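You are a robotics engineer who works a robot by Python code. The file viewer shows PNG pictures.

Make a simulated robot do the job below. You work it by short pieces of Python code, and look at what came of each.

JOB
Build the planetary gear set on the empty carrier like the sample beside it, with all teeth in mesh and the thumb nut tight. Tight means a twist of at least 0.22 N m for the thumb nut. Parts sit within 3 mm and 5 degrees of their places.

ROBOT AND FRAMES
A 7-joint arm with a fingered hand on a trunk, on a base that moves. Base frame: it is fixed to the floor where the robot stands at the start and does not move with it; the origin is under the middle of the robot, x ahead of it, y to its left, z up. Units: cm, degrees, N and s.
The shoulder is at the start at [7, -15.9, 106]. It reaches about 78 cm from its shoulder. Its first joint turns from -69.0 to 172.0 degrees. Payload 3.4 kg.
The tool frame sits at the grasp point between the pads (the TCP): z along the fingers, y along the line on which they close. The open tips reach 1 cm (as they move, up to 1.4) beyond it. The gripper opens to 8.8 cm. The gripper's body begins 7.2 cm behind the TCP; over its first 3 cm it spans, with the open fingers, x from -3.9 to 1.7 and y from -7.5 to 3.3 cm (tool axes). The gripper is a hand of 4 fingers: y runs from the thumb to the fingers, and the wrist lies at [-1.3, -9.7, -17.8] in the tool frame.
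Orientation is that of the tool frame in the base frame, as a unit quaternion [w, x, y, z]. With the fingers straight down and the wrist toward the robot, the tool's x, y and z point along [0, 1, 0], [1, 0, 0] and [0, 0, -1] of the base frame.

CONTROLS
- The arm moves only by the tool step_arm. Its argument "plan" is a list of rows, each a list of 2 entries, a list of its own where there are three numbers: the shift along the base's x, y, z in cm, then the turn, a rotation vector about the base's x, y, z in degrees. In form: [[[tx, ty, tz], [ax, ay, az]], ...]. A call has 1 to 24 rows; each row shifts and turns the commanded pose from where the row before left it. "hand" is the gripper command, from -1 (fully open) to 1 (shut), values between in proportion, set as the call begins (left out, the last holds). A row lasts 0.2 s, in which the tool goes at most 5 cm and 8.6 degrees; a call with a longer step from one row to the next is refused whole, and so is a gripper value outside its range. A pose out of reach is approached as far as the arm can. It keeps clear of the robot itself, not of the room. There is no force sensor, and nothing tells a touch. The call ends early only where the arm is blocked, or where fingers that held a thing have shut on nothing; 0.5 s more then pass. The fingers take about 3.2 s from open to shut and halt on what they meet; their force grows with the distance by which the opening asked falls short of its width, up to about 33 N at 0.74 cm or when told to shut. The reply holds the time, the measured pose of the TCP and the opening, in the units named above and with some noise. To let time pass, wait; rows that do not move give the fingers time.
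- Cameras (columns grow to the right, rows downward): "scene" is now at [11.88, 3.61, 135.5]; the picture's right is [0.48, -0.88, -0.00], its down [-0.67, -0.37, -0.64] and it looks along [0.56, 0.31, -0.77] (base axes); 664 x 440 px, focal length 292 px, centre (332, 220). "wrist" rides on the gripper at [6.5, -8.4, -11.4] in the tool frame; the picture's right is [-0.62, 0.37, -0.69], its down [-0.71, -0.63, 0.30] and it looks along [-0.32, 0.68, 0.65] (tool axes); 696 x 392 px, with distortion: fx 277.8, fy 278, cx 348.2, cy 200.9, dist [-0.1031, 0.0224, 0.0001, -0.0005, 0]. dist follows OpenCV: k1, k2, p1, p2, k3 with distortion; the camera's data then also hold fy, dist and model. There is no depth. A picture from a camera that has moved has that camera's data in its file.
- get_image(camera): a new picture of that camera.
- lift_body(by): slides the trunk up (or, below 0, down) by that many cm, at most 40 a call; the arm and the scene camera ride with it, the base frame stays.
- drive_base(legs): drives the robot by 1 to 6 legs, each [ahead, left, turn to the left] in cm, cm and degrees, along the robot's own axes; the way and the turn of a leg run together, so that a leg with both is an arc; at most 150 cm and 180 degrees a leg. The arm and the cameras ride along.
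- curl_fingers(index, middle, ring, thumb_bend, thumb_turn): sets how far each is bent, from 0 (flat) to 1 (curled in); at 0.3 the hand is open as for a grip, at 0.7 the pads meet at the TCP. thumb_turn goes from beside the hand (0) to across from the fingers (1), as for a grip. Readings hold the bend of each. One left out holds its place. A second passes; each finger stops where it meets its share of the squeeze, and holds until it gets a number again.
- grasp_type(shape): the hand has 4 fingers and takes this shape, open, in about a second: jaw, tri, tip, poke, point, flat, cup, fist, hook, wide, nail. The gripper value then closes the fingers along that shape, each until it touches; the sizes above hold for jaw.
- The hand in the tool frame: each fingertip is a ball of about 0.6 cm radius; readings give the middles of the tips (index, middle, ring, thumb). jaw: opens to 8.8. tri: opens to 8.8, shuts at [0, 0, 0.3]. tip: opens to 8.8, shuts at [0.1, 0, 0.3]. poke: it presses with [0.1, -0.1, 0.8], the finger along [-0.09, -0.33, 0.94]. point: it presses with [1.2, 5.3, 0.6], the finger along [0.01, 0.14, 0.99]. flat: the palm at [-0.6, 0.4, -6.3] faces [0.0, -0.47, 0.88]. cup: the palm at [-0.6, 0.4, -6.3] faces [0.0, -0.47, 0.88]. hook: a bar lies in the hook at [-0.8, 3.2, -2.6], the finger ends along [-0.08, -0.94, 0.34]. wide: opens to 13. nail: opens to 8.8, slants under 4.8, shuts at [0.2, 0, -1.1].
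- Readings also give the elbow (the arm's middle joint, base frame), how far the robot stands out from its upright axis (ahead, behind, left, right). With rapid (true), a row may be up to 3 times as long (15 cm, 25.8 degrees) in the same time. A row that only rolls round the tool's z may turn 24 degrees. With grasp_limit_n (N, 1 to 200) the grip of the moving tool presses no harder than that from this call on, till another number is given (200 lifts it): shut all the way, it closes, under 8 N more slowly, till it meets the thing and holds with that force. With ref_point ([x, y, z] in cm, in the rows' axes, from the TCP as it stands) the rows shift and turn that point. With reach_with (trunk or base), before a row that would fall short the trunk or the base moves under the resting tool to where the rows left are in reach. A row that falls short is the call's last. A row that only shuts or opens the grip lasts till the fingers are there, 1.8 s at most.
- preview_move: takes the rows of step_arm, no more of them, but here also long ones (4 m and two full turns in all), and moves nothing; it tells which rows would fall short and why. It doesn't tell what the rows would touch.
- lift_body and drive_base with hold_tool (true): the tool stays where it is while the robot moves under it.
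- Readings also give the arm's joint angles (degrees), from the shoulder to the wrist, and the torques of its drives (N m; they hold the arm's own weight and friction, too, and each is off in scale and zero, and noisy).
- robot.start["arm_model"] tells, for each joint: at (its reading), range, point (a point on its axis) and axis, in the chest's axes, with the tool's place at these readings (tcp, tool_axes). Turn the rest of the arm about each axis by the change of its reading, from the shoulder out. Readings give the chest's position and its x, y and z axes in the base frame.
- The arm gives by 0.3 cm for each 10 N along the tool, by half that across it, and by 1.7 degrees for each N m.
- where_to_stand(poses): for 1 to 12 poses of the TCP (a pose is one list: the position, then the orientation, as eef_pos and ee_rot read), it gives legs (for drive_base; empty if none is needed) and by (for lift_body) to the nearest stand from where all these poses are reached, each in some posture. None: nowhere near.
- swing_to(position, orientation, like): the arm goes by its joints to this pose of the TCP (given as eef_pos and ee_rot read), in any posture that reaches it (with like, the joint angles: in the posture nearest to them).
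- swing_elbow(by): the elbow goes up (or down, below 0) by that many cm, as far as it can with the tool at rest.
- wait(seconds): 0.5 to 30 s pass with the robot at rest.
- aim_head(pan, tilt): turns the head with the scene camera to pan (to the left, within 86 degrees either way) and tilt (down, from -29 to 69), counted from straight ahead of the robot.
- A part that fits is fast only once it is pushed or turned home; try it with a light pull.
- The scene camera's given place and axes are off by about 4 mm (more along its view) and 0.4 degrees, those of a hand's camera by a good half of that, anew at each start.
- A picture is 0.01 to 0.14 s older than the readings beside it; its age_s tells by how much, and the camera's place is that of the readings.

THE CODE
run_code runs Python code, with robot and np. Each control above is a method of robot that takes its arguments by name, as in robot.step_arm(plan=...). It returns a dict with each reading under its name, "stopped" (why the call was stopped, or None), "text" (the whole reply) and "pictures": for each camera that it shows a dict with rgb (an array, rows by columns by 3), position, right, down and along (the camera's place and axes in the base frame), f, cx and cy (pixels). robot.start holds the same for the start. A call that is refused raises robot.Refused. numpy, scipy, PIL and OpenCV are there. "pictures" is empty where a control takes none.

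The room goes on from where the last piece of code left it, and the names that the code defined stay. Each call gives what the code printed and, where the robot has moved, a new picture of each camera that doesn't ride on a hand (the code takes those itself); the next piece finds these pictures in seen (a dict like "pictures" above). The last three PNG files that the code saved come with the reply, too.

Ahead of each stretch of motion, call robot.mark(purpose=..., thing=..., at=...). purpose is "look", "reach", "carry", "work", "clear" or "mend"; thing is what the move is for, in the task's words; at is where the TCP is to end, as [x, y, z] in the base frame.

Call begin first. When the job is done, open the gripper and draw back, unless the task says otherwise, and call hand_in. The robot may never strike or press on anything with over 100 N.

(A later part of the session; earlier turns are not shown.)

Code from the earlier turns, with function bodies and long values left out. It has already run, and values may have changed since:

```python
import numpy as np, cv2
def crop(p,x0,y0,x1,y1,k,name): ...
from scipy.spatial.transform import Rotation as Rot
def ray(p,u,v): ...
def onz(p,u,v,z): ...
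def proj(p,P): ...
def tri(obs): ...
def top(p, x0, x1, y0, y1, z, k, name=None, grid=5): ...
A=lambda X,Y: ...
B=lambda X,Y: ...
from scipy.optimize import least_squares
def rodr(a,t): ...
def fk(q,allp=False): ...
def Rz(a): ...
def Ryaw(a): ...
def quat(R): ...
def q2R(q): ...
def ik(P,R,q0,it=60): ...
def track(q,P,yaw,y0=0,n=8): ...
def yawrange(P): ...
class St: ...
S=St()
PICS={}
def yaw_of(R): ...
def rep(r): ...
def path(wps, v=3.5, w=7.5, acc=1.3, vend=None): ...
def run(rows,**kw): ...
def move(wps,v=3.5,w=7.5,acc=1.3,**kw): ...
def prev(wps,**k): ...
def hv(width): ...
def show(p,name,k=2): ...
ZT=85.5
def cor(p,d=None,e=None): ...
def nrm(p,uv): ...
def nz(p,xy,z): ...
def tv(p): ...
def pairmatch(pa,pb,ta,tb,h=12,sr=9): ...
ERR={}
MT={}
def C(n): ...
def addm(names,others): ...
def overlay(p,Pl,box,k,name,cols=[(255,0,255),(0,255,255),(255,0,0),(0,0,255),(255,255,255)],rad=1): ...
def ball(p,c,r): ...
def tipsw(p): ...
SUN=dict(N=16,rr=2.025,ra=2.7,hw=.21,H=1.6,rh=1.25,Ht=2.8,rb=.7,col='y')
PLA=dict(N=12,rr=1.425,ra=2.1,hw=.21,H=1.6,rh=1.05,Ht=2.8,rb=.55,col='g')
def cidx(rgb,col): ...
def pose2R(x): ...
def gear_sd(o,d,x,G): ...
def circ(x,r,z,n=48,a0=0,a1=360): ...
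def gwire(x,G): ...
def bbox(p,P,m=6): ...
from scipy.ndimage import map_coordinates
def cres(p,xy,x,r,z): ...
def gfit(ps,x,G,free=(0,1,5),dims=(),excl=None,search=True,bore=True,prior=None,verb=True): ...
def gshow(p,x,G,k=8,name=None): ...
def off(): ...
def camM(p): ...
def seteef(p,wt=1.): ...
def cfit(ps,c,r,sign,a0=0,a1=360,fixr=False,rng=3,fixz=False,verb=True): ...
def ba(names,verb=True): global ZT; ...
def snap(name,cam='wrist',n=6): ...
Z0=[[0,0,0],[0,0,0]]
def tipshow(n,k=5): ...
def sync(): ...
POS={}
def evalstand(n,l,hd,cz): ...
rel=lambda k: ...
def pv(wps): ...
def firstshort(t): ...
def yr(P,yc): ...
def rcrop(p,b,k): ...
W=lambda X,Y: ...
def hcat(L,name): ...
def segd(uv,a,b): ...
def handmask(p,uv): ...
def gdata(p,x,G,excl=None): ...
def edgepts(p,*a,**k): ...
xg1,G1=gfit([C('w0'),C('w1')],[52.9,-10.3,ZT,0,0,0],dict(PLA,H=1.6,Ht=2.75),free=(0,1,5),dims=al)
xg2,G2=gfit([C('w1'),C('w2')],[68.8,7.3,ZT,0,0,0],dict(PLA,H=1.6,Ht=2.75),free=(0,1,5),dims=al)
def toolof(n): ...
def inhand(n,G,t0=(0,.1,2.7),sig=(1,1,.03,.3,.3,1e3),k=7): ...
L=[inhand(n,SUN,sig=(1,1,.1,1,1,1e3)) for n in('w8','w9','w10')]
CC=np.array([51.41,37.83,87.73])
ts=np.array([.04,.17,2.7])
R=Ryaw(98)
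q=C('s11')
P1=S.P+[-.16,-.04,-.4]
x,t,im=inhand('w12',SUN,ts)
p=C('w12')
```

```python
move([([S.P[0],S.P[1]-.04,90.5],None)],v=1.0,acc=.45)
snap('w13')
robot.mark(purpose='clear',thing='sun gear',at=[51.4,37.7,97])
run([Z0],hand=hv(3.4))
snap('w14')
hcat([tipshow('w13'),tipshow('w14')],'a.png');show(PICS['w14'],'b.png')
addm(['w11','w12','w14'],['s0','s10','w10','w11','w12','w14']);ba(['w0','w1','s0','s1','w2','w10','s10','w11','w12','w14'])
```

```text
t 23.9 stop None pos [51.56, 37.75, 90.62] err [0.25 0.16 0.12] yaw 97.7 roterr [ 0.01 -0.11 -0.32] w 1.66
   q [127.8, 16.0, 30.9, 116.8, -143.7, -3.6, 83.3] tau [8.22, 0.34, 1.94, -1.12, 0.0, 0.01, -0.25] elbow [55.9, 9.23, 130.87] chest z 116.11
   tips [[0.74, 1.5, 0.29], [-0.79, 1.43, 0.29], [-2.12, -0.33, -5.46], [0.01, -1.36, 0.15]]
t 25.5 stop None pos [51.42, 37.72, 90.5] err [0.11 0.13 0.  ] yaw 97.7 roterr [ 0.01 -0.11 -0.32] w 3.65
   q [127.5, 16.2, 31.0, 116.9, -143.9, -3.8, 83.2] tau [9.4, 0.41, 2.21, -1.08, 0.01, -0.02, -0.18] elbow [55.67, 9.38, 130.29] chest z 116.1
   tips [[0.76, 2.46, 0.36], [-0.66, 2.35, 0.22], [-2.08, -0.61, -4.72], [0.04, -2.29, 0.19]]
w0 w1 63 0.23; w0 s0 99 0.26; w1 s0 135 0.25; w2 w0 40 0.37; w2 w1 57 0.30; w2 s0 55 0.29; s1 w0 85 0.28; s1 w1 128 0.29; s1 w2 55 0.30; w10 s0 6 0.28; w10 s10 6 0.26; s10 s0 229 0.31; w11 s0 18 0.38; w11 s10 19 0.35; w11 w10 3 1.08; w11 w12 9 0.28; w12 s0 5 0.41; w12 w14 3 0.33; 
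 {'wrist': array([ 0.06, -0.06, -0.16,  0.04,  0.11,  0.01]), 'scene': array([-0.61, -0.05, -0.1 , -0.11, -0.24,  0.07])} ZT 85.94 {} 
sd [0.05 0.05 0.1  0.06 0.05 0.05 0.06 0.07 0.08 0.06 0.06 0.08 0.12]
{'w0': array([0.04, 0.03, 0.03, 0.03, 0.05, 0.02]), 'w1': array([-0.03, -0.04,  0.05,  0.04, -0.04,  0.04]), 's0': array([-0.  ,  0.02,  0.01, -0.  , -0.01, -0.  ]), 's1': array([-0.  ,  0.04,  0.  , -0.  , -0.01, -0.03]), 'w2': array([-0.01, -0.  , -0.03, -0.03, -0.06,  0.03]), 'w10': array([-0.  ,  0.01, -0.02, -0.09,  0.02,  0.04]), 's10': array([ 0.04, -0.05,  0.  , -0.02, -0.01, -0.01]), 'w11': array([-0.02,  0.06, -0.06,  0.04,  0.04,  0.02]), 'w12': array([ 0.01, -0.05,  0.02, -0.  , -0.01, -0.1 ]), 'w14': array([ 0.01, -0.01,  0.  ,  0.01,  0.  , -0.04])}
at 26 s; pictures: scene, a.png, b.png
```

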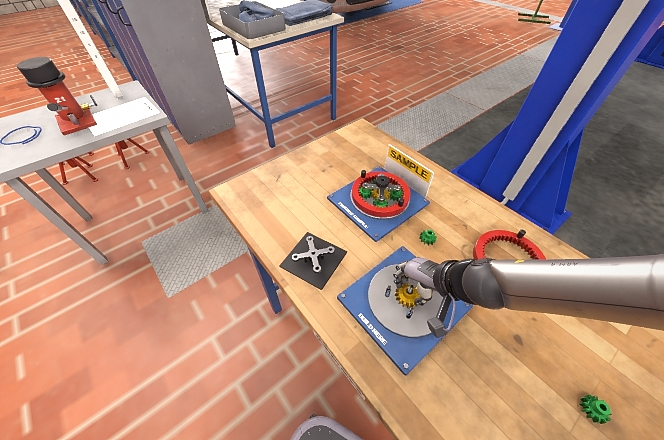

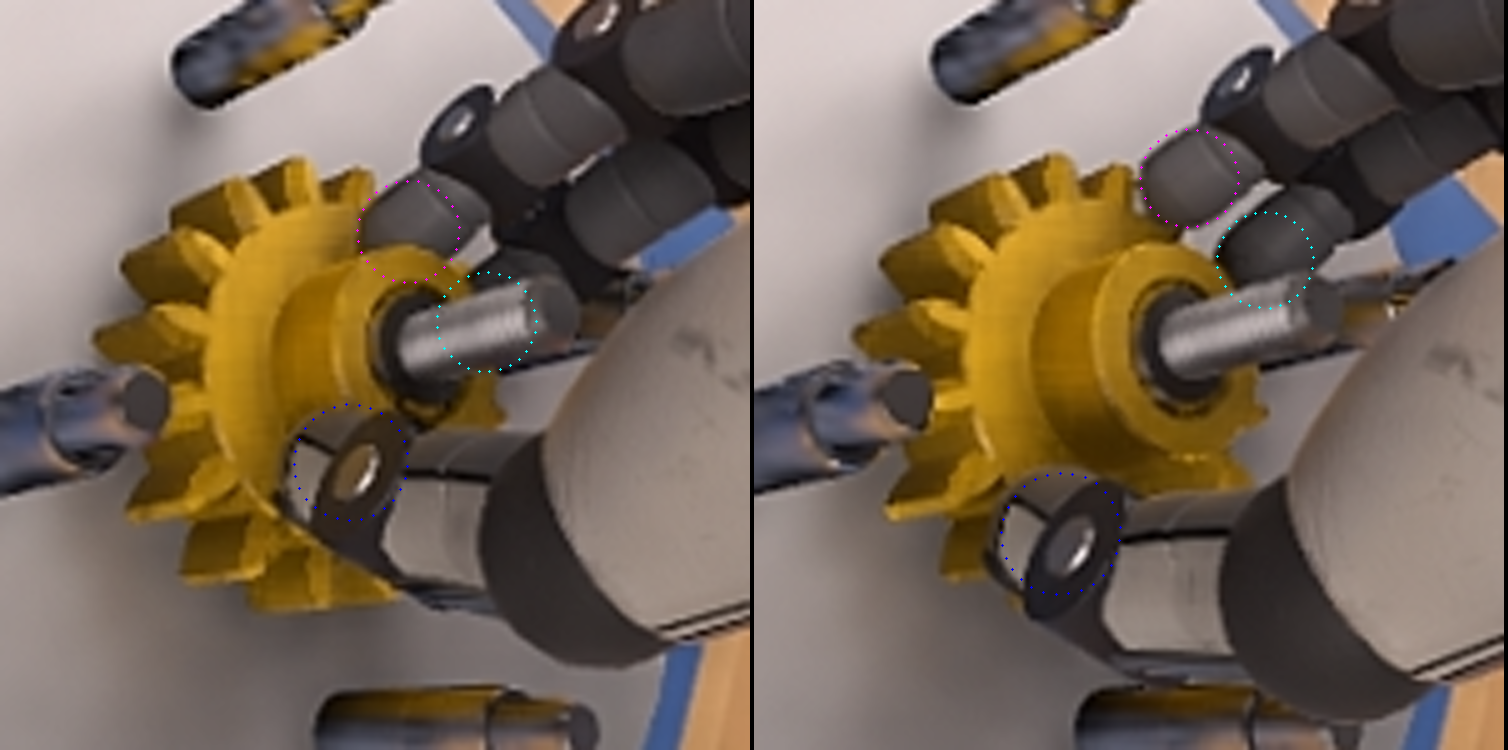

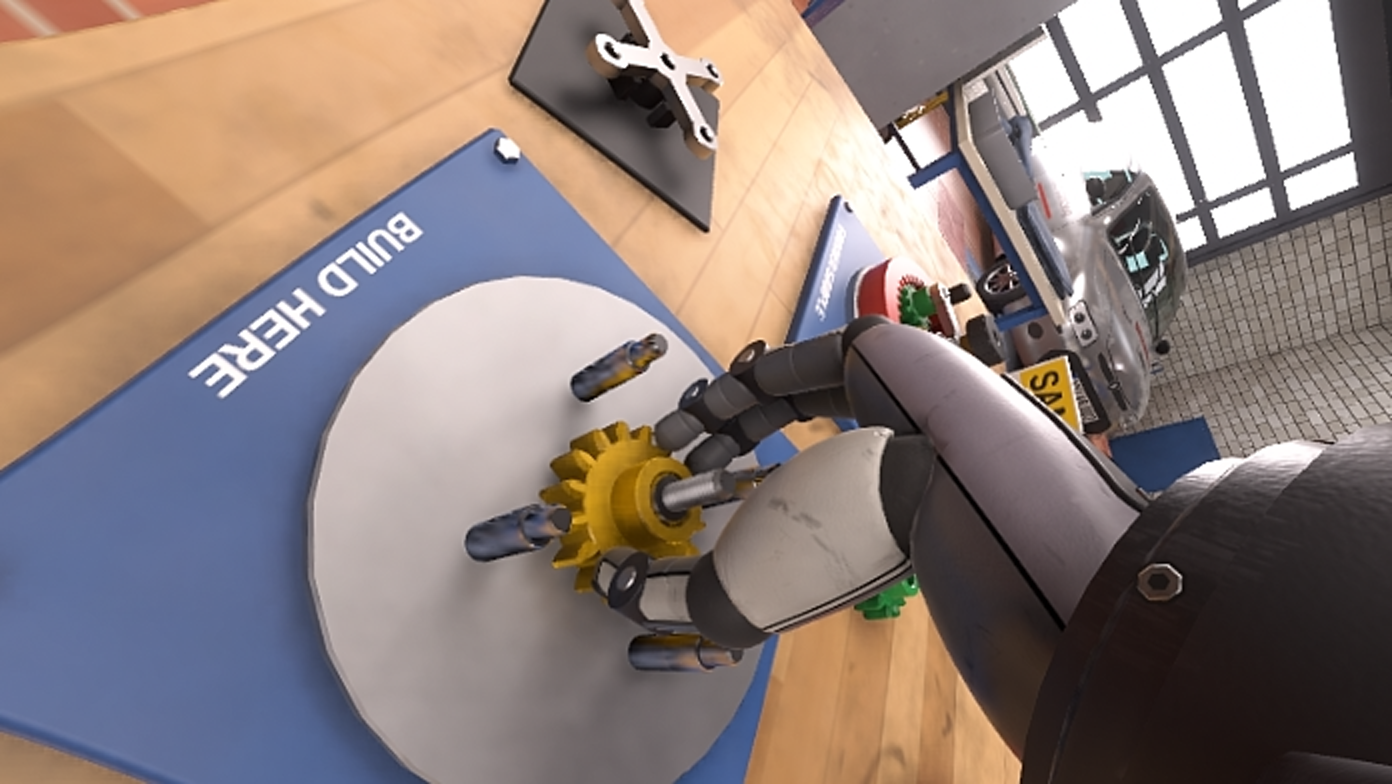

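```python
CM=dict(x=51.43,y=37.84,z=87.73,th=57.6,R=4.27,rp=.48,rd=8.18)
def pin(k,M=None):
    M=M or CM;a=np.radians(M['th']+90*k);return np.array([M['x']+M['R']*np.cos(a),M['y']+M['R']*np.sin(a),M['z']])
def isgray(p,uv):
    c=np.stack([map_coordinates(p['rgb'][...,i].astype(float),[uv[:,1]-.5,uv[:,0]-.5],order=1) for i in range(3)],1)
    return (c.min(1)>55)&((c.max(1)-c.min(1))<.16*c.max(1))
def caredges(p,pins,rng):
    E=[];c=np.array([CM['x'],CM['y'],CM['z']])
    P=circ(c,CM['rd'],0,96);k=isgray(p,proj(p,circ(c,CM['rd']-.35,0,96)))&~handmask(p,proj(p,P))&(proj(p,P)[:,0]<430)
    if k.sum():E.append(('d',nrm(p,edgepts(p,P[k],circ(c,CM['rd']+.1,0,96)[k],-1,rng=rng))))
    for i in pins:
        b=pin(i);d=b-p['position'];az=np.degrees(np.arctan2(d[1],d[0]));n=np.array([-d[1],d[0],0])/np.hypot(*d[:2])
        zs=np.outer(np.linspace(.2,2.3,10),[0,0,1])
        for kind,f in(('s',lambda r:np.vstack([b+zs+r*n,b+zs-r*n])),('b',lambda r:circ(b,r,0,14,az+115,az+255))):
            k=isgray(p,proj(p,f(CM['rp']+.3)))&~handmask(p,proj(p,f(CM['rp'])))
            if k.sum():
                e=edgepts(p,f(CM['rp'])[k],f(CM['rp']+.1)[k],1,rng=rng,thr=10)
                if len(e):E.append((kind,nrm(p,e),i))
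    return E
def carres(p,E,M):
    R=[]
    for e in E:
        if e[0]=='d':R.append(cres(p,e[1],np.array([M['x'],M['y'],M['z'],0,0,0]),M['rd'],0)/.05)
        elif e[0]=='b':R.append(cres(p,e[1],np.r_[pin(e[2],M),0,0,0],M['rp'],0)/.03)
        else:
            d=(p['along']+e[1][:,:1]*p['right']+e[1][:,1:]*p['down'])[:,:2];d/=np.linalg.norm(d,axis=1)[:,None];v=(pin(e[2],M)-p['position'])[:2]
            R.append((abs(d[:,0]*v[1]-d[:,1]*v[0])-M['rp'])/.03)
    return np.concatenate(R)
def carfit(names,pins=(0,1,2,3),keys=()):
    for rng in(4,2):
        E={n:caredges(C(n),pins,rng) for n in names}
        def res(v):
            M=dict(CM);M.update(zip(keys,v));e=v[len(keys):].reshape(-1,6)
            R=np.concatenate([carres(cor(PICS[n],None,e[i]),E[n],M) for i,n in enumerate(names)])
            return np.r_[R/(1+R*R)**.4,(e/[.06,.06,.06,.08,.08,.08]).ravel()]
        o=least_squares(res,np.r_[[CM[k] for k in keys],np.concatenate([ERR.get(n,np.zeros(6)) for n in names])],max_nfev=20)
        CM.update(zip(keys,o.x));ERR.update(zip(names,o.x[len(keys):].reshape(-1,6)))
    print({k:round(CM[k],3) for k in keys},{n:ERR[n] for n in names},len(o.fun),'med %.2f'%np.median(abs(o.fun)))
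carfit(['w10','w11','w12','w13','w14'],keys=('x','y','z','th','R','rp','rd'))
CC=np.array([CM['x'],CM['y'],CM['z']])
xsun,_=gfit([C('w14')],np.r_[CC,0,0,0],SUN,free=(0,1,5))
print(tri([(C('s0'),*B(453,101)),(C('w1'),390.5,86)]))
xg3,_=gfit([C('w1'),C('s0')],[96.1,-.2,ZT,0,0,0],PLA,bore=False)
print(pv([(S.P+[0,0,6],98),([xg3[0],xg3[1],93.5],0),([xg3[0],xg3[1],88.6],0)]))
```

```text
{'x': np.float64(51.408), 'y': np.float64(37.866), 'z': np.float64(87.854), 'th': np.float64(57.814), 'R': np.float64(4.22), 'rp': np.float64(0.497), 'rd': np.float64(8.124)} {'w10': array([-0.  ,  0.03, -0.04, -0.01, -0.02, -0.02]), 'w11': array([-0.03,  0.09, -0.04,  0.02, -0.02,  0.02]), 'w12': array([ 0.05, -0.09,  0.09, -0.01, -0.01, -0.04]), 'w13': array([-0.08, -0.02, -0.  , -0.02,  0.01,  0.02]), 'w14': array([ 0.06, -0.01, -0.01,  0.  , -0.05,  0.02])} 886 med 0.26
fit [51.48 37.99 87.85  0.    0.   -9.77] {} rms 0.328
(array([96.55, -0.16, 88.35]), [np.float64(0.10857503672000388), np.float64(0.10857503672000285)])
fit [96.26 -0.15 85.94  0.    0.   -6.49] {} rms 0.227
every row is in reach
at 26 s; pictures: scene
```

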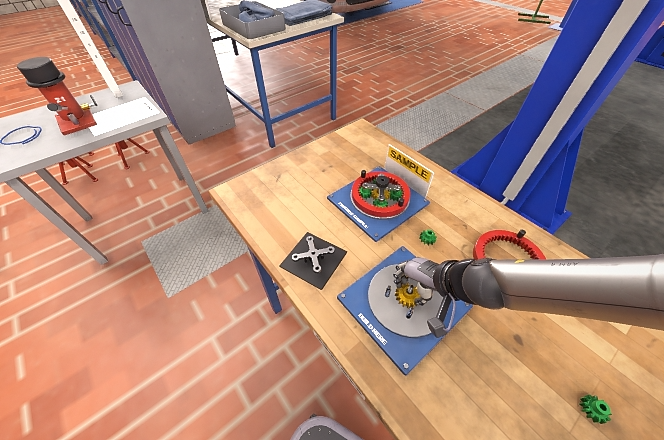

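```python
def arc(P,yaw,zc,up=3.5,R=None):
    # straight up by 'up', then a rounded way over height zc to P
    P=np.array(P,float);P0=S.P+[0,0,up];y0=yaw_of(S.R);y0+=360*round((yaw-y0)/360) if abs(yaw-y0)>250 else 0
    d=P-P0;d[2]=0;L=np.linalg.norm(d);u=d/L;a=min(7,L*.4)
    c=[P0,np.r_[P0[:2],zc],np.r_[(P0+a*u)[:2],zc],np.r_[(P-a*u)[:2],zc],np.r_[P[:2],zc],P]
    pts=[P0]+[(1-t)**2*c[0]+2*t*(1-t)*c[1]+t*t*c[2] for t in(.25,.5,.75,1)]+[(1-t)**2*c[3]+2*t*(1-t)*c[4]+t*t*c[5] for t in(0,.25,.5,.75,1)]
    t0=Rot.from_matrix(Ryaw(y0).T@S.R).as_rotvec();t1=np.zeros(3) if R is None else Rot.from_matrix(Ryaw(yaw).T@R).as_rotvec()
    out=[]
    for q in pts:
        f=(q-P0)@u/L;out.append((q,Ryaw(y0+f*(yaw-y0))@Rot.from_rotvec(t0+f*(t1-t0)).as_matrix()))
    return out
robot.mark(purpose='reach',thing='planet gear',at=[96.3,-.15,88.65])
move(arc([96.2,-.15,92.5],0,97.5),v=4.5,hand=hv(3.6))
snap('w15');addm(['w15'],['s0','w1','w0']);print([k for k in MT if 'w15' in k])
p=C('w15');xg3,_=gfit([p],xg3,PLA)
hcat([gshow(p,xg3,PLA,8),p['rgb']],'a.png')
```

```text
t 29.7 stop None pos [96.25, 0.08, 92.31] err [ 0.05  0.23 -0.19] yaw 0.2 roterr [-0.08  0.08  0.16] w 3.55
   q [108.3, 21.8, -41.0, 53.9, -119.4, 28.5, 144.3] tau [12.1, -1.92, -2.64, -3.38, 0.24, -0.36, -0.21] elbow [60.14, 5.83, 121.83] chest z 116.0
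   tips [[0.78, 2.43, 0.32], [-0.7, 2.47, 0.32], [-2.08, -0.61, -4.72], [-0.02, -2.47, 0.15]]
code10:24: RuntimeWarning: overflow encountered in cast
  uv=proj(p,P).reshape(H,W,2).astype(np.float32)-.5
[('w15', 's0'), ('w15', 'w1')]
fit [96.   -0.11 85.94  0.    0.   -8.1 ] {} rms 0.141
at 30 s; pictures: scene, a.png
```

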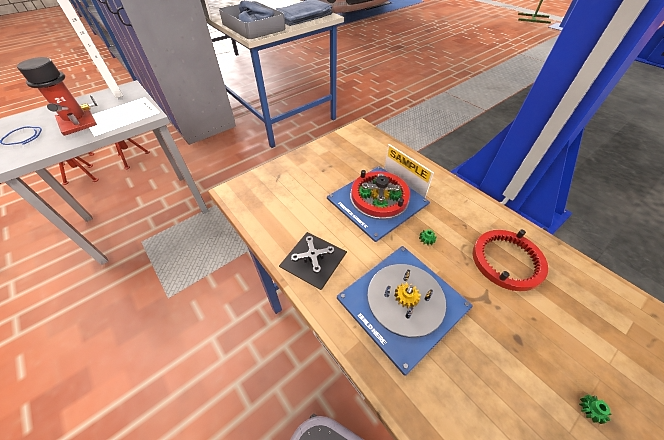

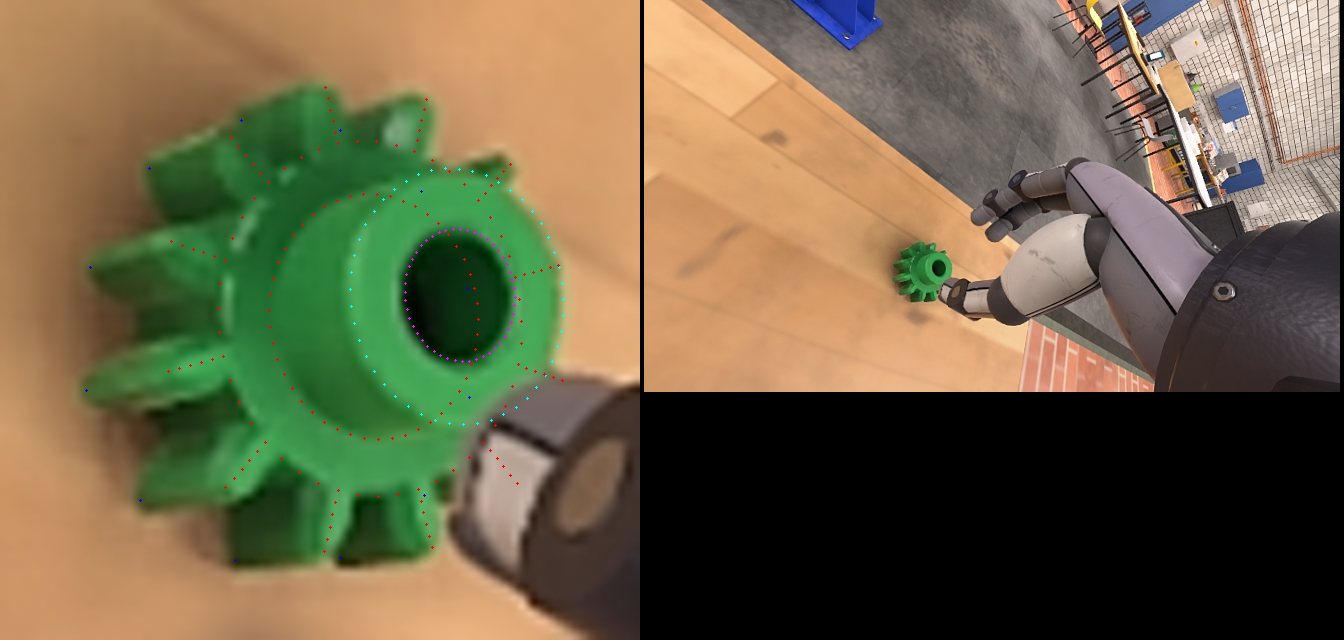

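```python
import warnings;warnings.filterwarnings('ignore')
snap('s15','scene')
gfit([p],xg3,PLA,free=(0,1,2,5))
def locate(n,others):
    addm([n],others)
    def res(e):
        c=cor(PICS[n],None,e);R=[e/[.07,.07,.07,.08,.08,.08]]
        for (a,b),(xa,xb,L) in MT.items():
            if a==n:
                r=np.einsum('nij,nj->ni',L,(nz(c,xa,ZT)-nz(C(b),xb,ZT))[:,:2]).ravel()/.06;R.append(r/(1+r*r/4)**.35)
        return np.concatenate(R)
    o=least_squares(res,np.zeros(6));print('locate',o.x,len(o.fun));return o.x
locate('w15',['s0','w1'])
move([(np.r_[xg3[:2],ZT+2.62]-Ryaw(0)@[0,.05,0]-.75*off(),0)],v=1.6,acc=.7,hand=hv(3.2))
snap('w16');x,t,im=inhand('w16',PLA,(0,0,2.62),sig=(1,1,.2,.1,.1,1e3))
hcat([im,tipshow('w16')],'a.png')
```

```text
fit [96.15 -0.23 85.65  0.    0.   -8.2 ] {} rms 0.121
locate [-0.08 -0.09 -0.01 -0.03  0.03 -0.02] 36
t 31.2 stop None pos [95.84, -0.09, 88.65] err [-0.07  0.2  -0.06] yaw 0.2 roterr [-0.08  0.08  0.16] w 3.36
   q [103.8, 23.4, -37.5, 52.4, -116.5, 25.2, 141.0] tau [12.11, -1.32, -2.83, -3.29, 0.14, -0.29, -0.16] elbow [60.76, 5.33, 119.87] chest z 115.99
   tips [[0.69, 2.22, 0.3], [-0.66, 2.19, 0.3], [-2.08, -0.61, -4.72], [0.03, -2.35, 0.22]]
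w16 world [95.97 -0.2  85.96  0.72 -0.52 -7.7 ] | tool: foot [-0.1   0.14  2.69] top [-0.14  0.11 -0.01] phase-yaw 22.1
at 31 s; pictures: scene, a.png
```

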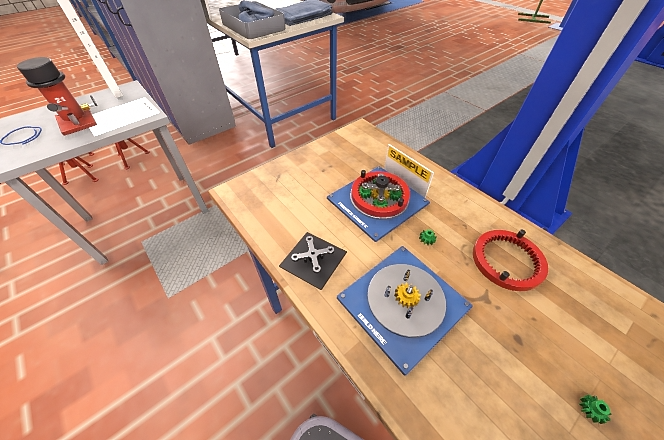

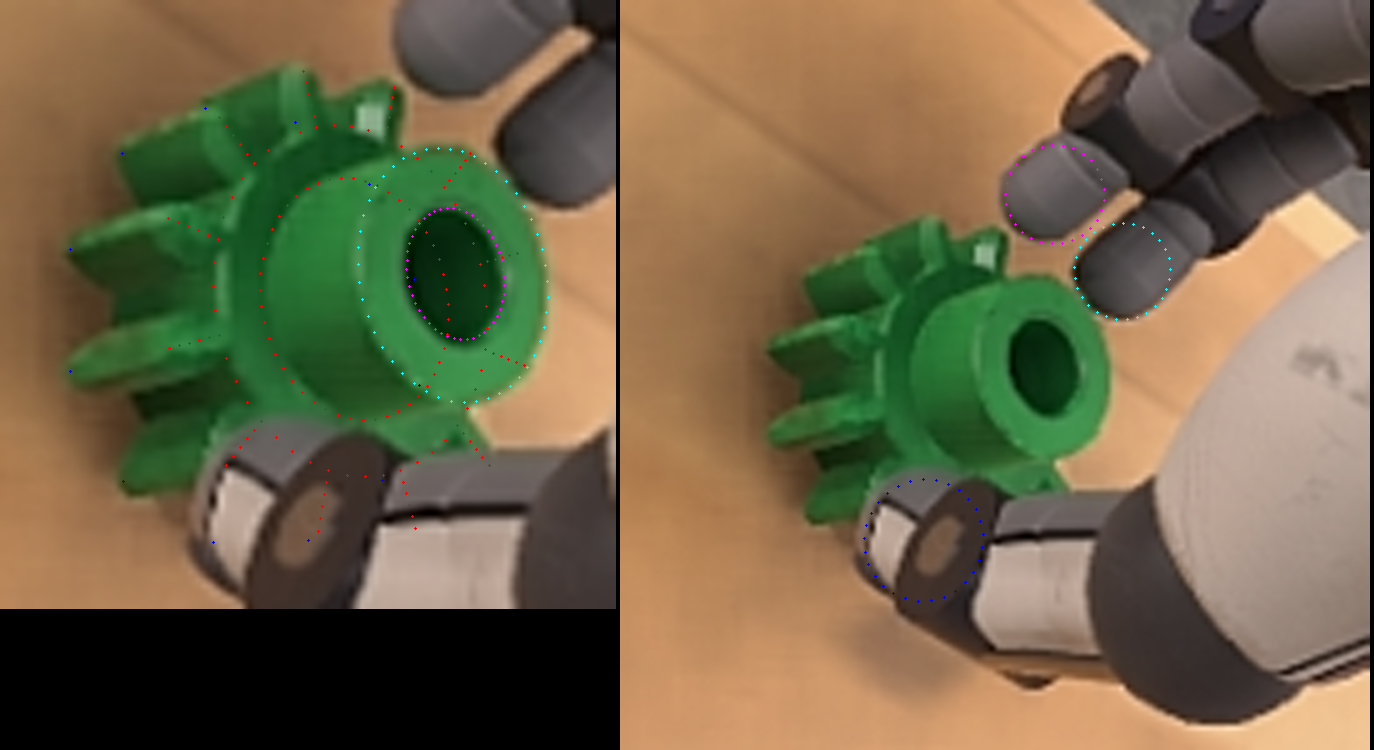

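```python
run([Z0],hand=1,grasp_limit_n=12)
snap('w17');x,tp,im=inhand('w17',PLA,(0,.1,2.68))
q=C('s15');xq,_=gfit([q],np.r_[CC,0,0,0],SUN,bore=False)
hcat([im,tipshow('w17'),gshow(q,xq,SUN,12)],'a.png')
def meshphase(k,phs): th=CM['th']+90*k;return (th+195-(phs-th)*4/3)%30
def near(a,ref,per): return a+per*round((ref-a)/per)
```

```text
t 33.4 stop None pos [95.84, -0.1, 88.65] err [-0.07  0.19 -0.06] yaw 0.2 roterr [-0.08  0.08  0.16] w 1.55
   q [103.8, 23.4, -37.5, 52.4, -116.5, 25.2, 141.0] tau [12.75, -1.91, -2.77, -3.3, 0.15, -0.18, -0.15] elbow [60.76, 5.33, 119.87] chest z 116.0
   tips [[0.72, 1.17, 0.21], [-0.73, 0.65, 0.31], [-2.12, -0.59, -5.19], [0.1, -1.44, 0.17]]
w17 world [95.84  0.17 85.93  0.73 -0.28 12.74] | tool: foot [0.27 0.   2.72] top [ 0.24 -0.01  0.02] phase-yaw 12.6
fit [ 51.34  37.91  87.85   0.     0.   -10.  ] {} rms 0.330
at 33 s; pictures: scene, a.png
```

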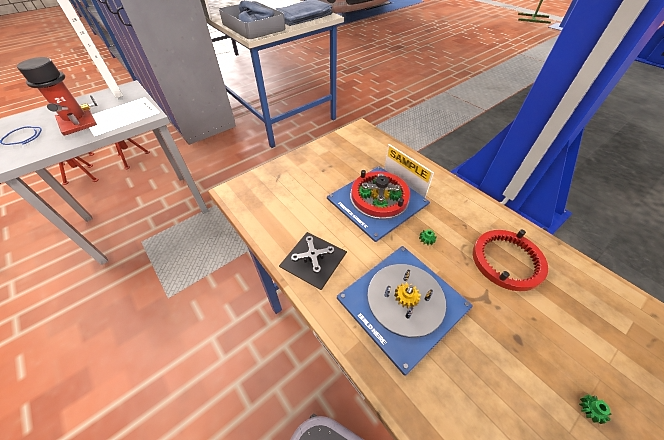

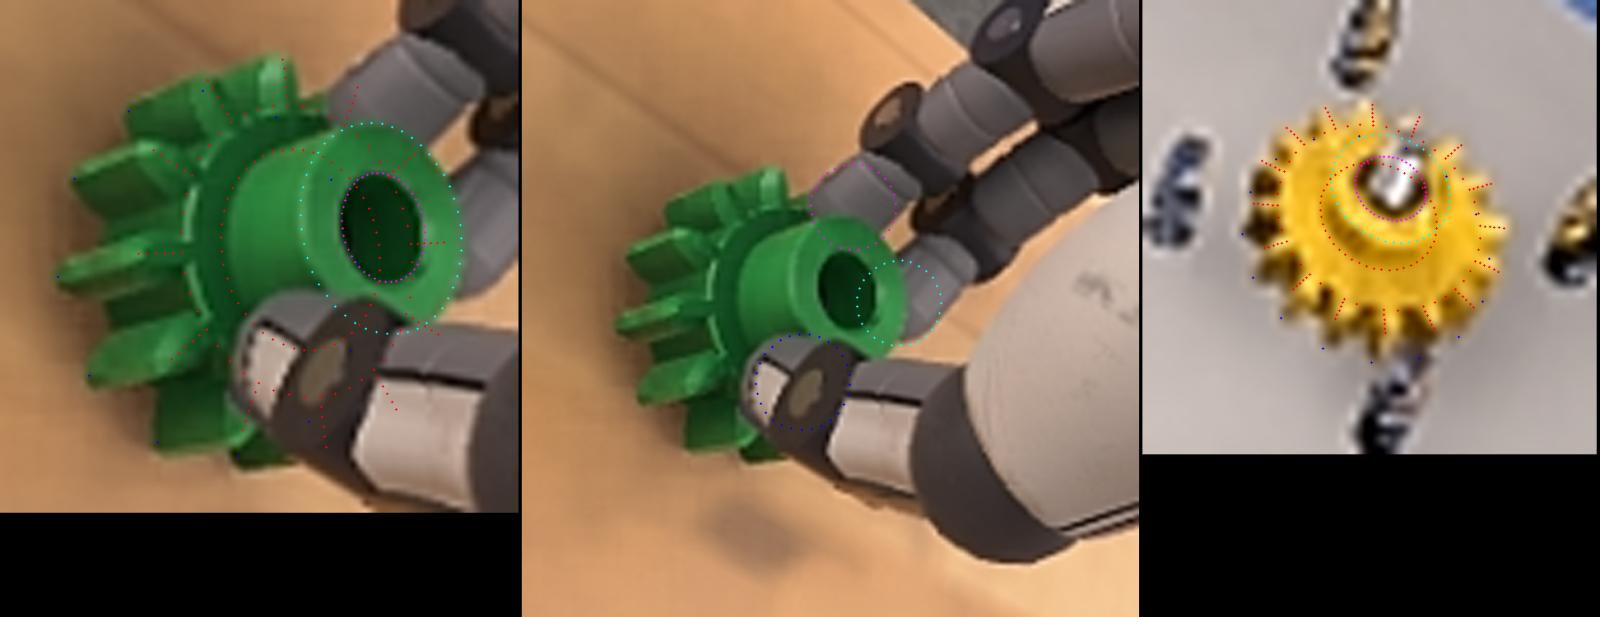

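```python
robot.mark(purpose='carry',thing='planet gear',at=list(pin(3)+[0,0,2.7]))
move([(S.P+[0,0,2.0],None)],v=1.2,acc=.6)
snap('w18');x,tp,im2=inhand('w18',PLA,tp,sig=(1,1,.03,1,1,1e3))
hcat([im,im2],'a.png')
```

```text
t 34.9 stop None pos [95.96, -0.14, 90.52] err [ 0.05  0.15 -0.19] yaw 0.2 roterr [-0.08  0.08  0.16] w 1.36
   q [106.6, 22.3, -39.6, 54.3, -116.8, 26.6, 141.4] tau [12.96, -2.61, -2.77, -3.61, 0.24, -0.35, -0.17] elbow [60.45, 5.7, 121.0] chest z 115.99
   tips [[0.69, 1.27, 0.36], [-0.73, 0.65, 0.31], [-2.14, -0.31, -5.56], [0.1, -1.44, 0.17]]
w18 world [ 95.94   0.09  87.75   0.06   0.55 -15.99] | tool: foot [ 0.23 -0.02  2.77] top [0.23 0.01 0.07] phase-yaw 13.8
at 35 s; pictures: scene, a.png
```

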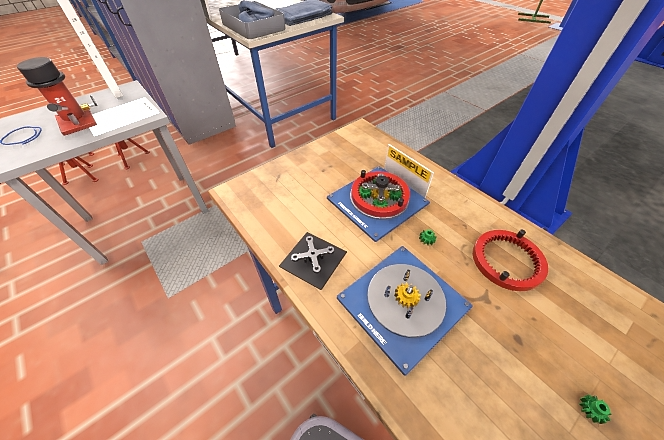

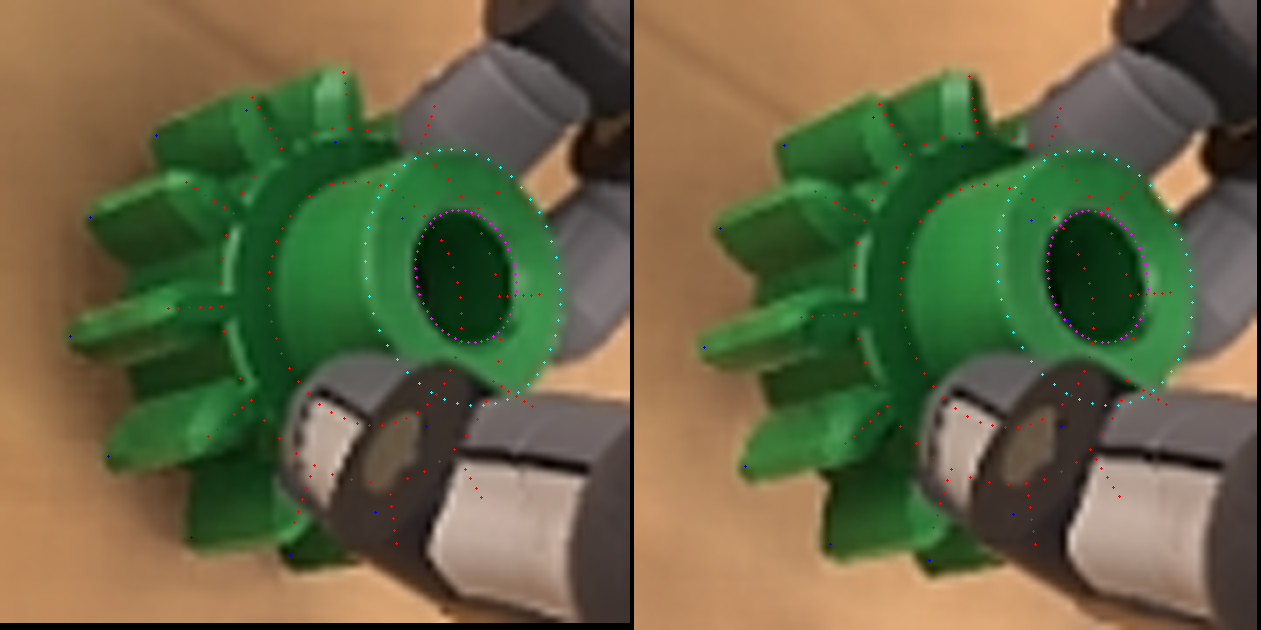

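```python
PHS=-9.8;tp=np.array([.25,-.03,2.72]);ph=13.8
def hover(k,tp,ph,yref,up=.5):
    y=near(meshphase(k,PHS)-ph,yref,30);print('yaw',y)
    move(arc(pin(k)+[0,0,5.4]-Ryaw(y)@tp-[.1,.12,0],y,97.5,up=up),v=4.2)
def measure(n,k,tp,pins,sunfit=True):
    global PHS
    snap(n);carfit([n],pins)
    x,t,im=inhand(n,PLA,tp,sig=(1,1,.01,.3,.3,1e3))
    xs,_=gfit([C(n)],np.r_[CC,0,0,PHS],SUN,free=(5,),bore=False,excl=lambda uv,o,d:gear_sd(o,d,x,PLA)<.1)
    if sunfit:PHS=xs[5]
    d=pin(k)-x[:3];da=near(meshphase(k,PHS)-x[5],0,30);print('to go',d,'turn',da)
    hcat([im,overlay(C(n),gwire(xs,SUN)+[np.vstack([circ(pin(i),.5,z,16) for i in range(4) for z in(0,2.8)])],(170,150,400,350),4,None)],'a.png')
    return d,da,x
hover(3,tp,ph,55)
d,da,x=measure('w19',3,tp,(1,2,3))
```

```text
yaw 59.16500149186727
t 38.8 stop None pos [55.14, 35.53, 96.0] err [0.03 0.13 0.03] yaw 59.1 roterr [-0.03 -0.11 -0.02] w 1.33
   q [143.0, 12.6, 28.5, 126.1, -129.5, -22.2, 110.3] tau [8.83, 1.1, 2.35, -1.98, -0.21, -0.16, -0.09] elbow [51.34, 8.05, 136.58] chest z 116.02
   tips [[0.64, 1.05, 0.3], [-0.73, 0.65, 0.31], [-2.14, -0.31, -5.56], [-0.04, -1.52, 0.23]]
{} {'w19': array([ 0.07, -0.  , -0.1 , -0.05, -0.05, -0.09])} 189 med 0.26
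w19 world [ 54.87  35.51  93.34  -0.5   -0.03 -15.55] | tool: foot [ 0.31 -0.18  2.56] top [ 0.32 -0.16 -0.14] phase-yaw 15.4
fit [51.41 37.87 87.85  0.    0.   -7.74] {} rms 0.272
to go [ 0.11  0.11 -5.49] turn -4.234071613559134
at 39 s; pictures: scene, a.png
```

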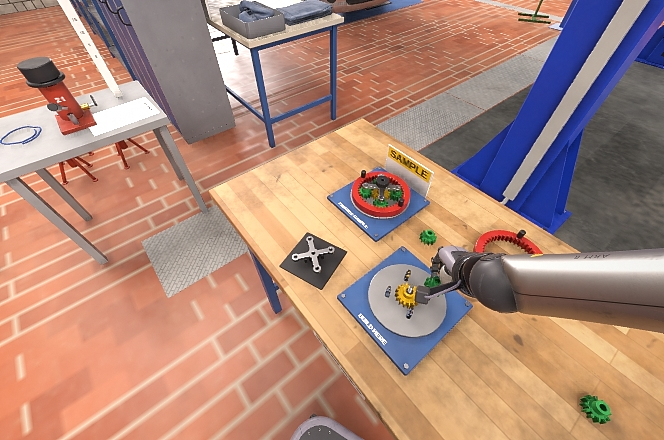

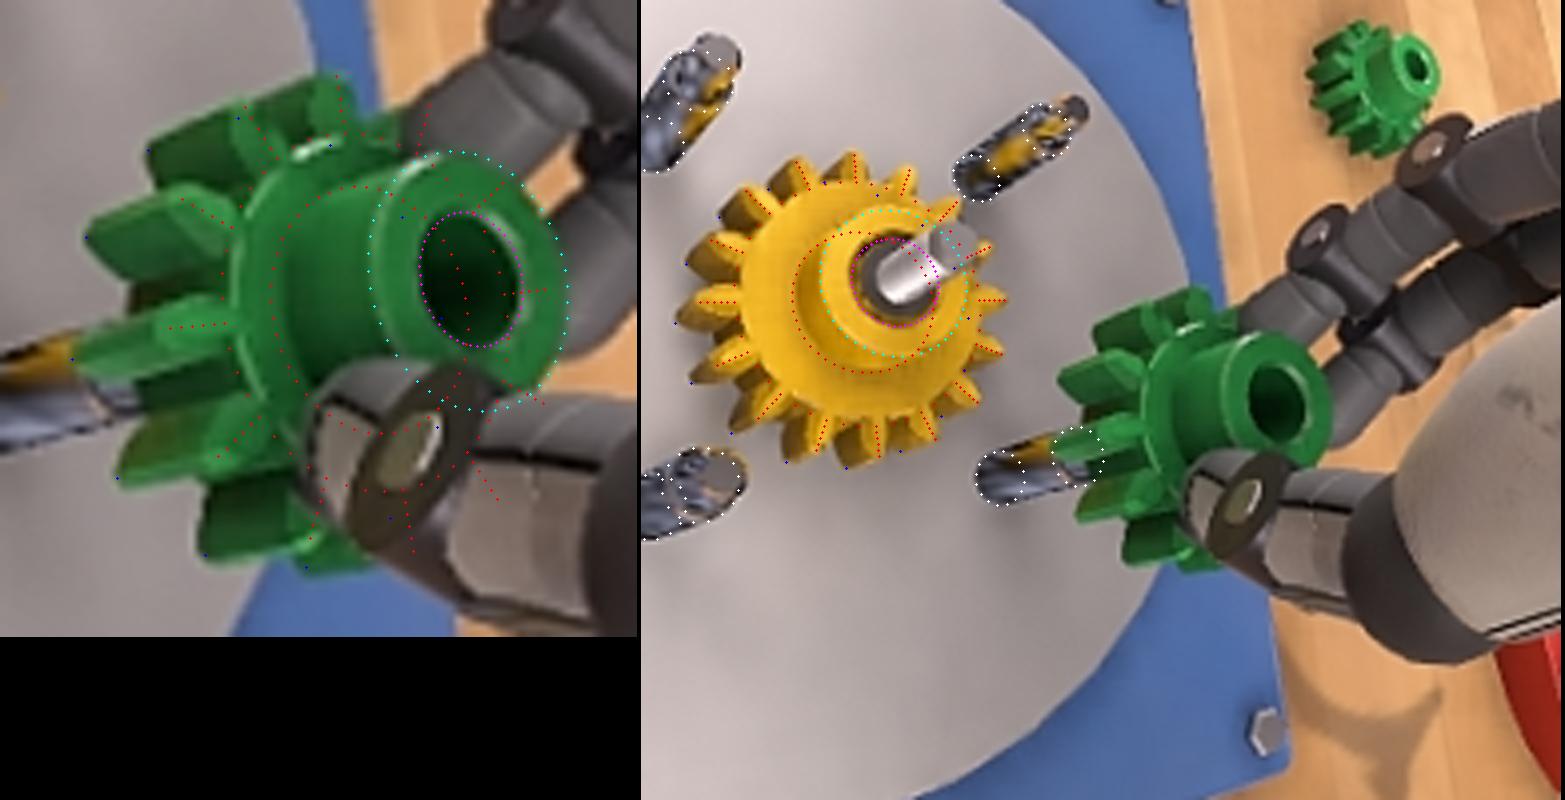

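```python
def inhand(n,G,t0=(0,.1,2.7),sig=None,k=7,tilt=True):
    p=C(n);P,R=toolof(n);x=np.r_[P+R@np.array(t0),0,0,0]
    x,_=gfit([p],x,G,verb=False);t=R.T@(x[:3]-P)
    x2,_=gfit([p],x,G,free=(0,1,3,4,5),search=False,verb=False)
    print(n,'world',x,'| tool: foot',t,'phase-yaw %.1f'%((x[5]-yaw_of(R))%(360/G['N'])),'| with tilt',x2)
    return x,t,gshow(p,x,G,k)
x,t,im=inhand('w19',PLA,tp)
def lower(k,x,zfoot,n):
    P,R=toolof(n);d=pin(k)-x[:3];da=near(meshphase(k,PHS)-x[5],0,30);v=x[:3]-P
    P1=S.P+np.r_[(d+v-Rz(da)@v)[:2],-1.0];R1=Rz(da)@S.R;S.zend=S.P[2]+d[2]
    move([(P1,R1),(np.r_[P1[:2],S.zend+zfoot],R1)],v=1.0,w=6,acc=.45)
lower(3,x,2.1,'w19')
d,da,x=measure('w20',3,tp,(0,1,2))
```

```text
w19 world [ 54.99  35.57  93.18   0.     0.   -14.93] | tool: foot [ 0.25 -0.06  2.72] phase-yaw 16.0 | with tilt [ 54.94  35.56  93.18  -0.6    1.49 -14.84]
t 41.4 stop None pos [55.25, 35.61, 92.63] err [ 0.15  0.19 -0.11] yaw 54.4 roterr [-0.04 -0.11  0.05] w 1.44
   q [134.7, 13.6, 31.1, 125.1, -134.3, -31.0, 115.9] tau [8.74, -0.2, 3.57, -1.33, -0.19, 0.28, -0.03] elbow [53.59, 9.83, 133.57] chest z 116.02
   tips [[0.69, 1.04, 0.09], [-0.77, 0.74, 0.28], [-2.14, -0.31, -5.56], [-0.04, -1.52, 0.23]]
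{} {'w20': array([-0.04, -0.  , -0.02, -0.  ,  0.  ,  0.04])} 180 med 0.25
w20 world [ 54.99  35.66  89.89   0.     0.   -16.86] | tool: foot [ 0.21 -0.09  2.72] phase-yaw 18.7 | with tilt [ 54.99  35.62  89.89  -1.3   -0.27 -17.69]
fit [51.41 37.87 87.85  0.    0.   -8.16] {} rms 0.263
to go [-0.01 -0.04 -2.04] turn -2.3615375152439917
at 41 s; pictures: scene, a.png
```

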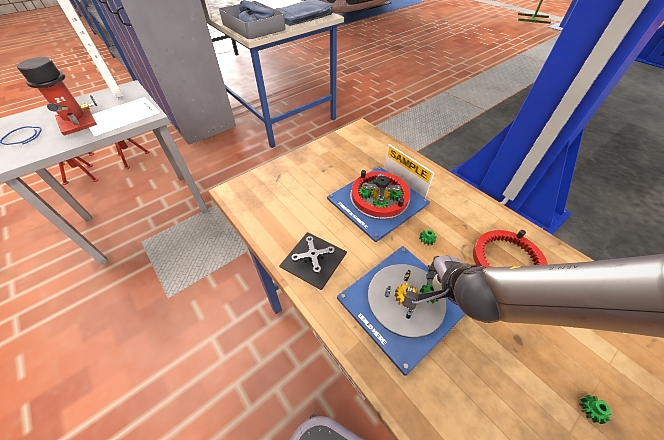

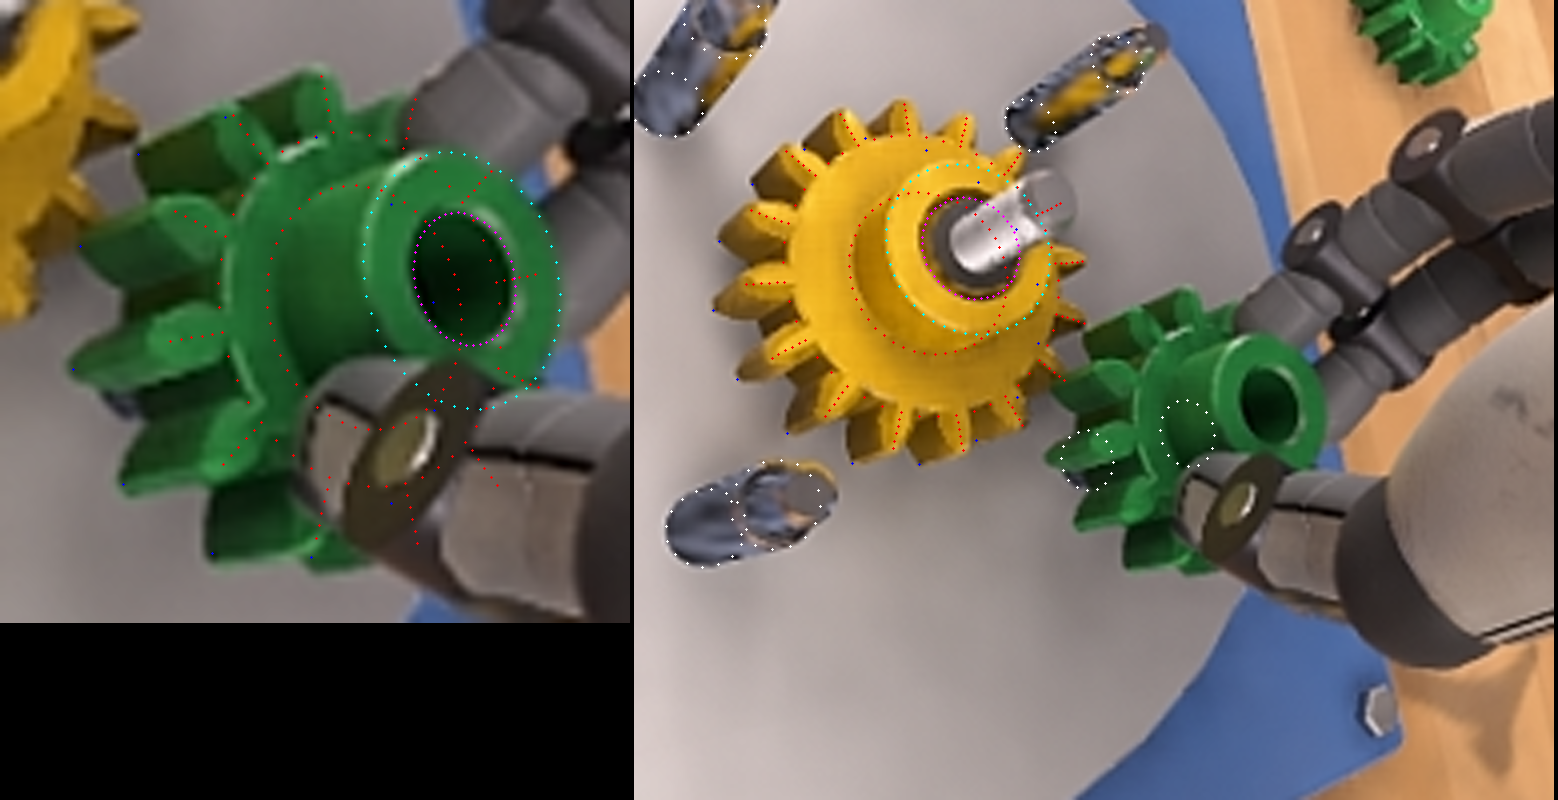

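```python
def seat(d,da,tp):
    v=S.R@tp;R1=Rz(da)@S.R;P1=S.P+np.r_[(v-Rz(da)@v)[:2]+.5*d[:2],-.45]
    move([(P1,R1),(np.r_[P1[:2],S.P[2]+d[2]+.02],R1)],v=.7,w=5,acc=.35)
seat(d,da,tp)
d,da,x=measure('w21',3,tp,(0,1,2))
```

```text
t 42.8 stop None pos [55.13, 35.58, 90.71] err [ 0.04  0.19 -0.02] yaw 51.9 roterr [-0.04 -0.11 -0.02] w 1.44
   q [130.0, 13.8, 32.1, 124.4, -137.2, -35.5, 119.1] tau [8.96, 0.46, 3.71, -0.12, -0.23, 0.49, 0.02] elbow [54.72, 10.06, 131.83] chest z 116.08
   tips [[0.69, 1.04, 0.09], [-0.67, 0.82, 0.32], [-2.14, -0.31, -5.56], [-0.04, -1.52, 0.23]]
{} {'w21': array([ 0.06,  0.02, -0.03,  0.01, -0.05,  0.02])} 179 med 0.31
w21 world [55.05 35.63 87.97  0.    0.    8.66] | tool: foot [ 0.14 -0.07  2.72] phase-yaw 16.7 | with tilt [55.07 35.64 87.97  1.59  1.22  8.33]
fit [51.41 37.87 87.85  0.    0.   -8.58] {} rms 0.260
to go [-0.07 -0.02 -0.11] turn 2.669532868626863
at 43 s; pictures: scene, a.png
```

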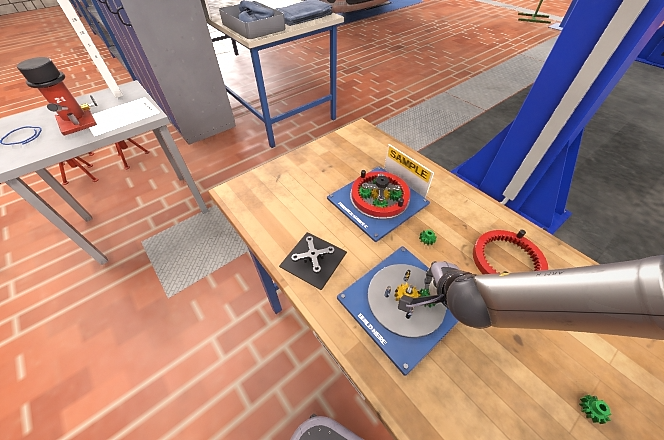

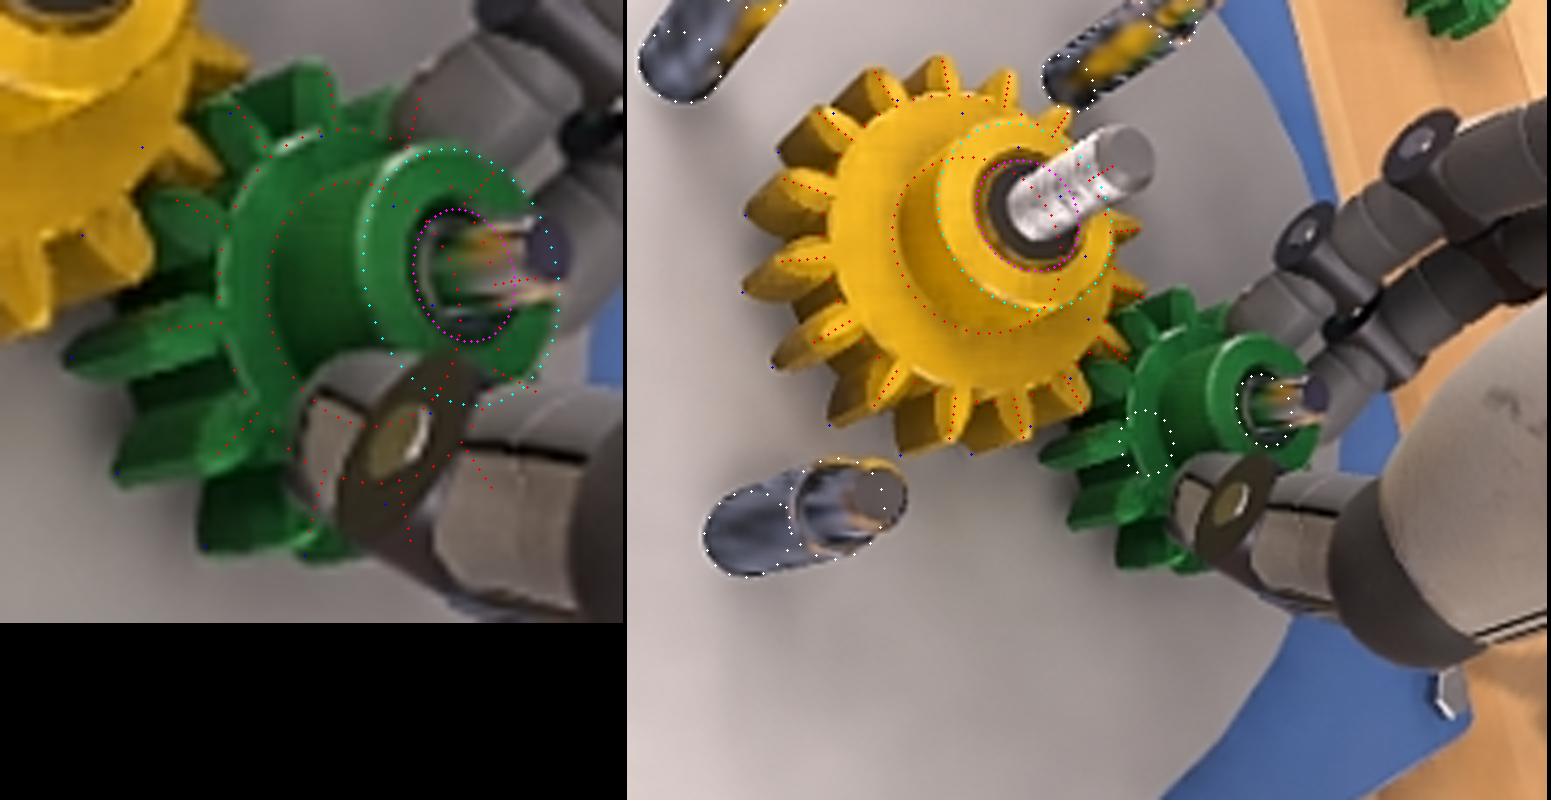

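```python
robot.mark(purpose='clear',thing='planet gear',at=list(S.P+[0,0,4]))
run([Z0],hand=hv(3.1))
for n,P,ys in[('g2',xg2,(10,30,50)),('g1',xg1,(30,50,70,90)),('g4',POS['g4'],(55,70,90)),('nut',POS['nut'],(60,80,100,120)),('spider',POS['spider'],(60,80,100,120))]:
    for y in ys:print(n,y,pv([(S.P+[0,0,6],52),([P[0],P[1],96],y),([P[0],P[1],88.5],y)])[:130])
```

```text
t 44.4 stop None pos [55.09, 35.59, 90.43] err [ 0.   0.2 -0.3] yaw 51.9 roterr [-0.15 -0.07 -0.02] w 3.25
   q [129.6, 13.7, 32.1, 124.2, -137.3, -35.5, 119.1] tau [10.15, 0.95, 2.51, -1.4, -0.18, -0.15, -0.17] elbow [54.82, 10.35, 131.74] chest z 116.02
   tips [[0.67, 2.11, 0.31], [-0.7, 2.22, 0.24], [-2.04, -0.59, -4.66], [-0.05, -2.2, 0.2]]
g2 10 every row is in reach
g2 30 every row is in reach
g2 50 every row is in reach
g1 30 would fall short: row 2, 3 (row 2: joint 4 at its end (1 is at the shoulder); short by 36.2 cm and 17.0 degrees; another posture o
g1 50 would fall short: row 2, 3 (row 2: joint 4 at its end (1 is at the shoulder); short by 36.0 cm and 1.0 degrees; another posture of
g1 70 would fall short: row 2, 3 (row 2: joint 4 at its end (1 is at the shoulder); short by 35.7 cm and 14.0 degrees; another posture o
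g1 90 would fall short: row 2, 3 (row 2: joint 4 at its end (1 is at the shoulder); short by 35.2 cm and 30.0 degrees; another posture o
g4 55 every row is in reach
g4 70 every row is in reach
g4 90 every row is in reach
nut 60 would fall short: row 2, 3 (row 2: joint 4 at its end (1 is at the shoulder); short by 26.1 cm and 6.0 degrees; the last pose is i
nut 80 would fall short: row 2, 3 (row 2: joint 4 at its end (1 is at the shoulder); short by 25.7 cm and 21.0 degrees; the last pose is 
nut 100 would fall short: row 2, 3 (row 2: joint 4 at its end (1 is at the shoulder); short by 25.0 cm and 34.0 degrees; another posture o
nut 120 would fall short: row 2, 3 (row 2: joint 4 at its end (1 is at the shoulder); short by 23.3 cm and 44.0 degrees; another posture o
spider 60 every row is in reach
spider 80 every row is in reach
spider 100 every row is in reach
spider 120 every row is in reach
at 44 s; pictures: scene
```

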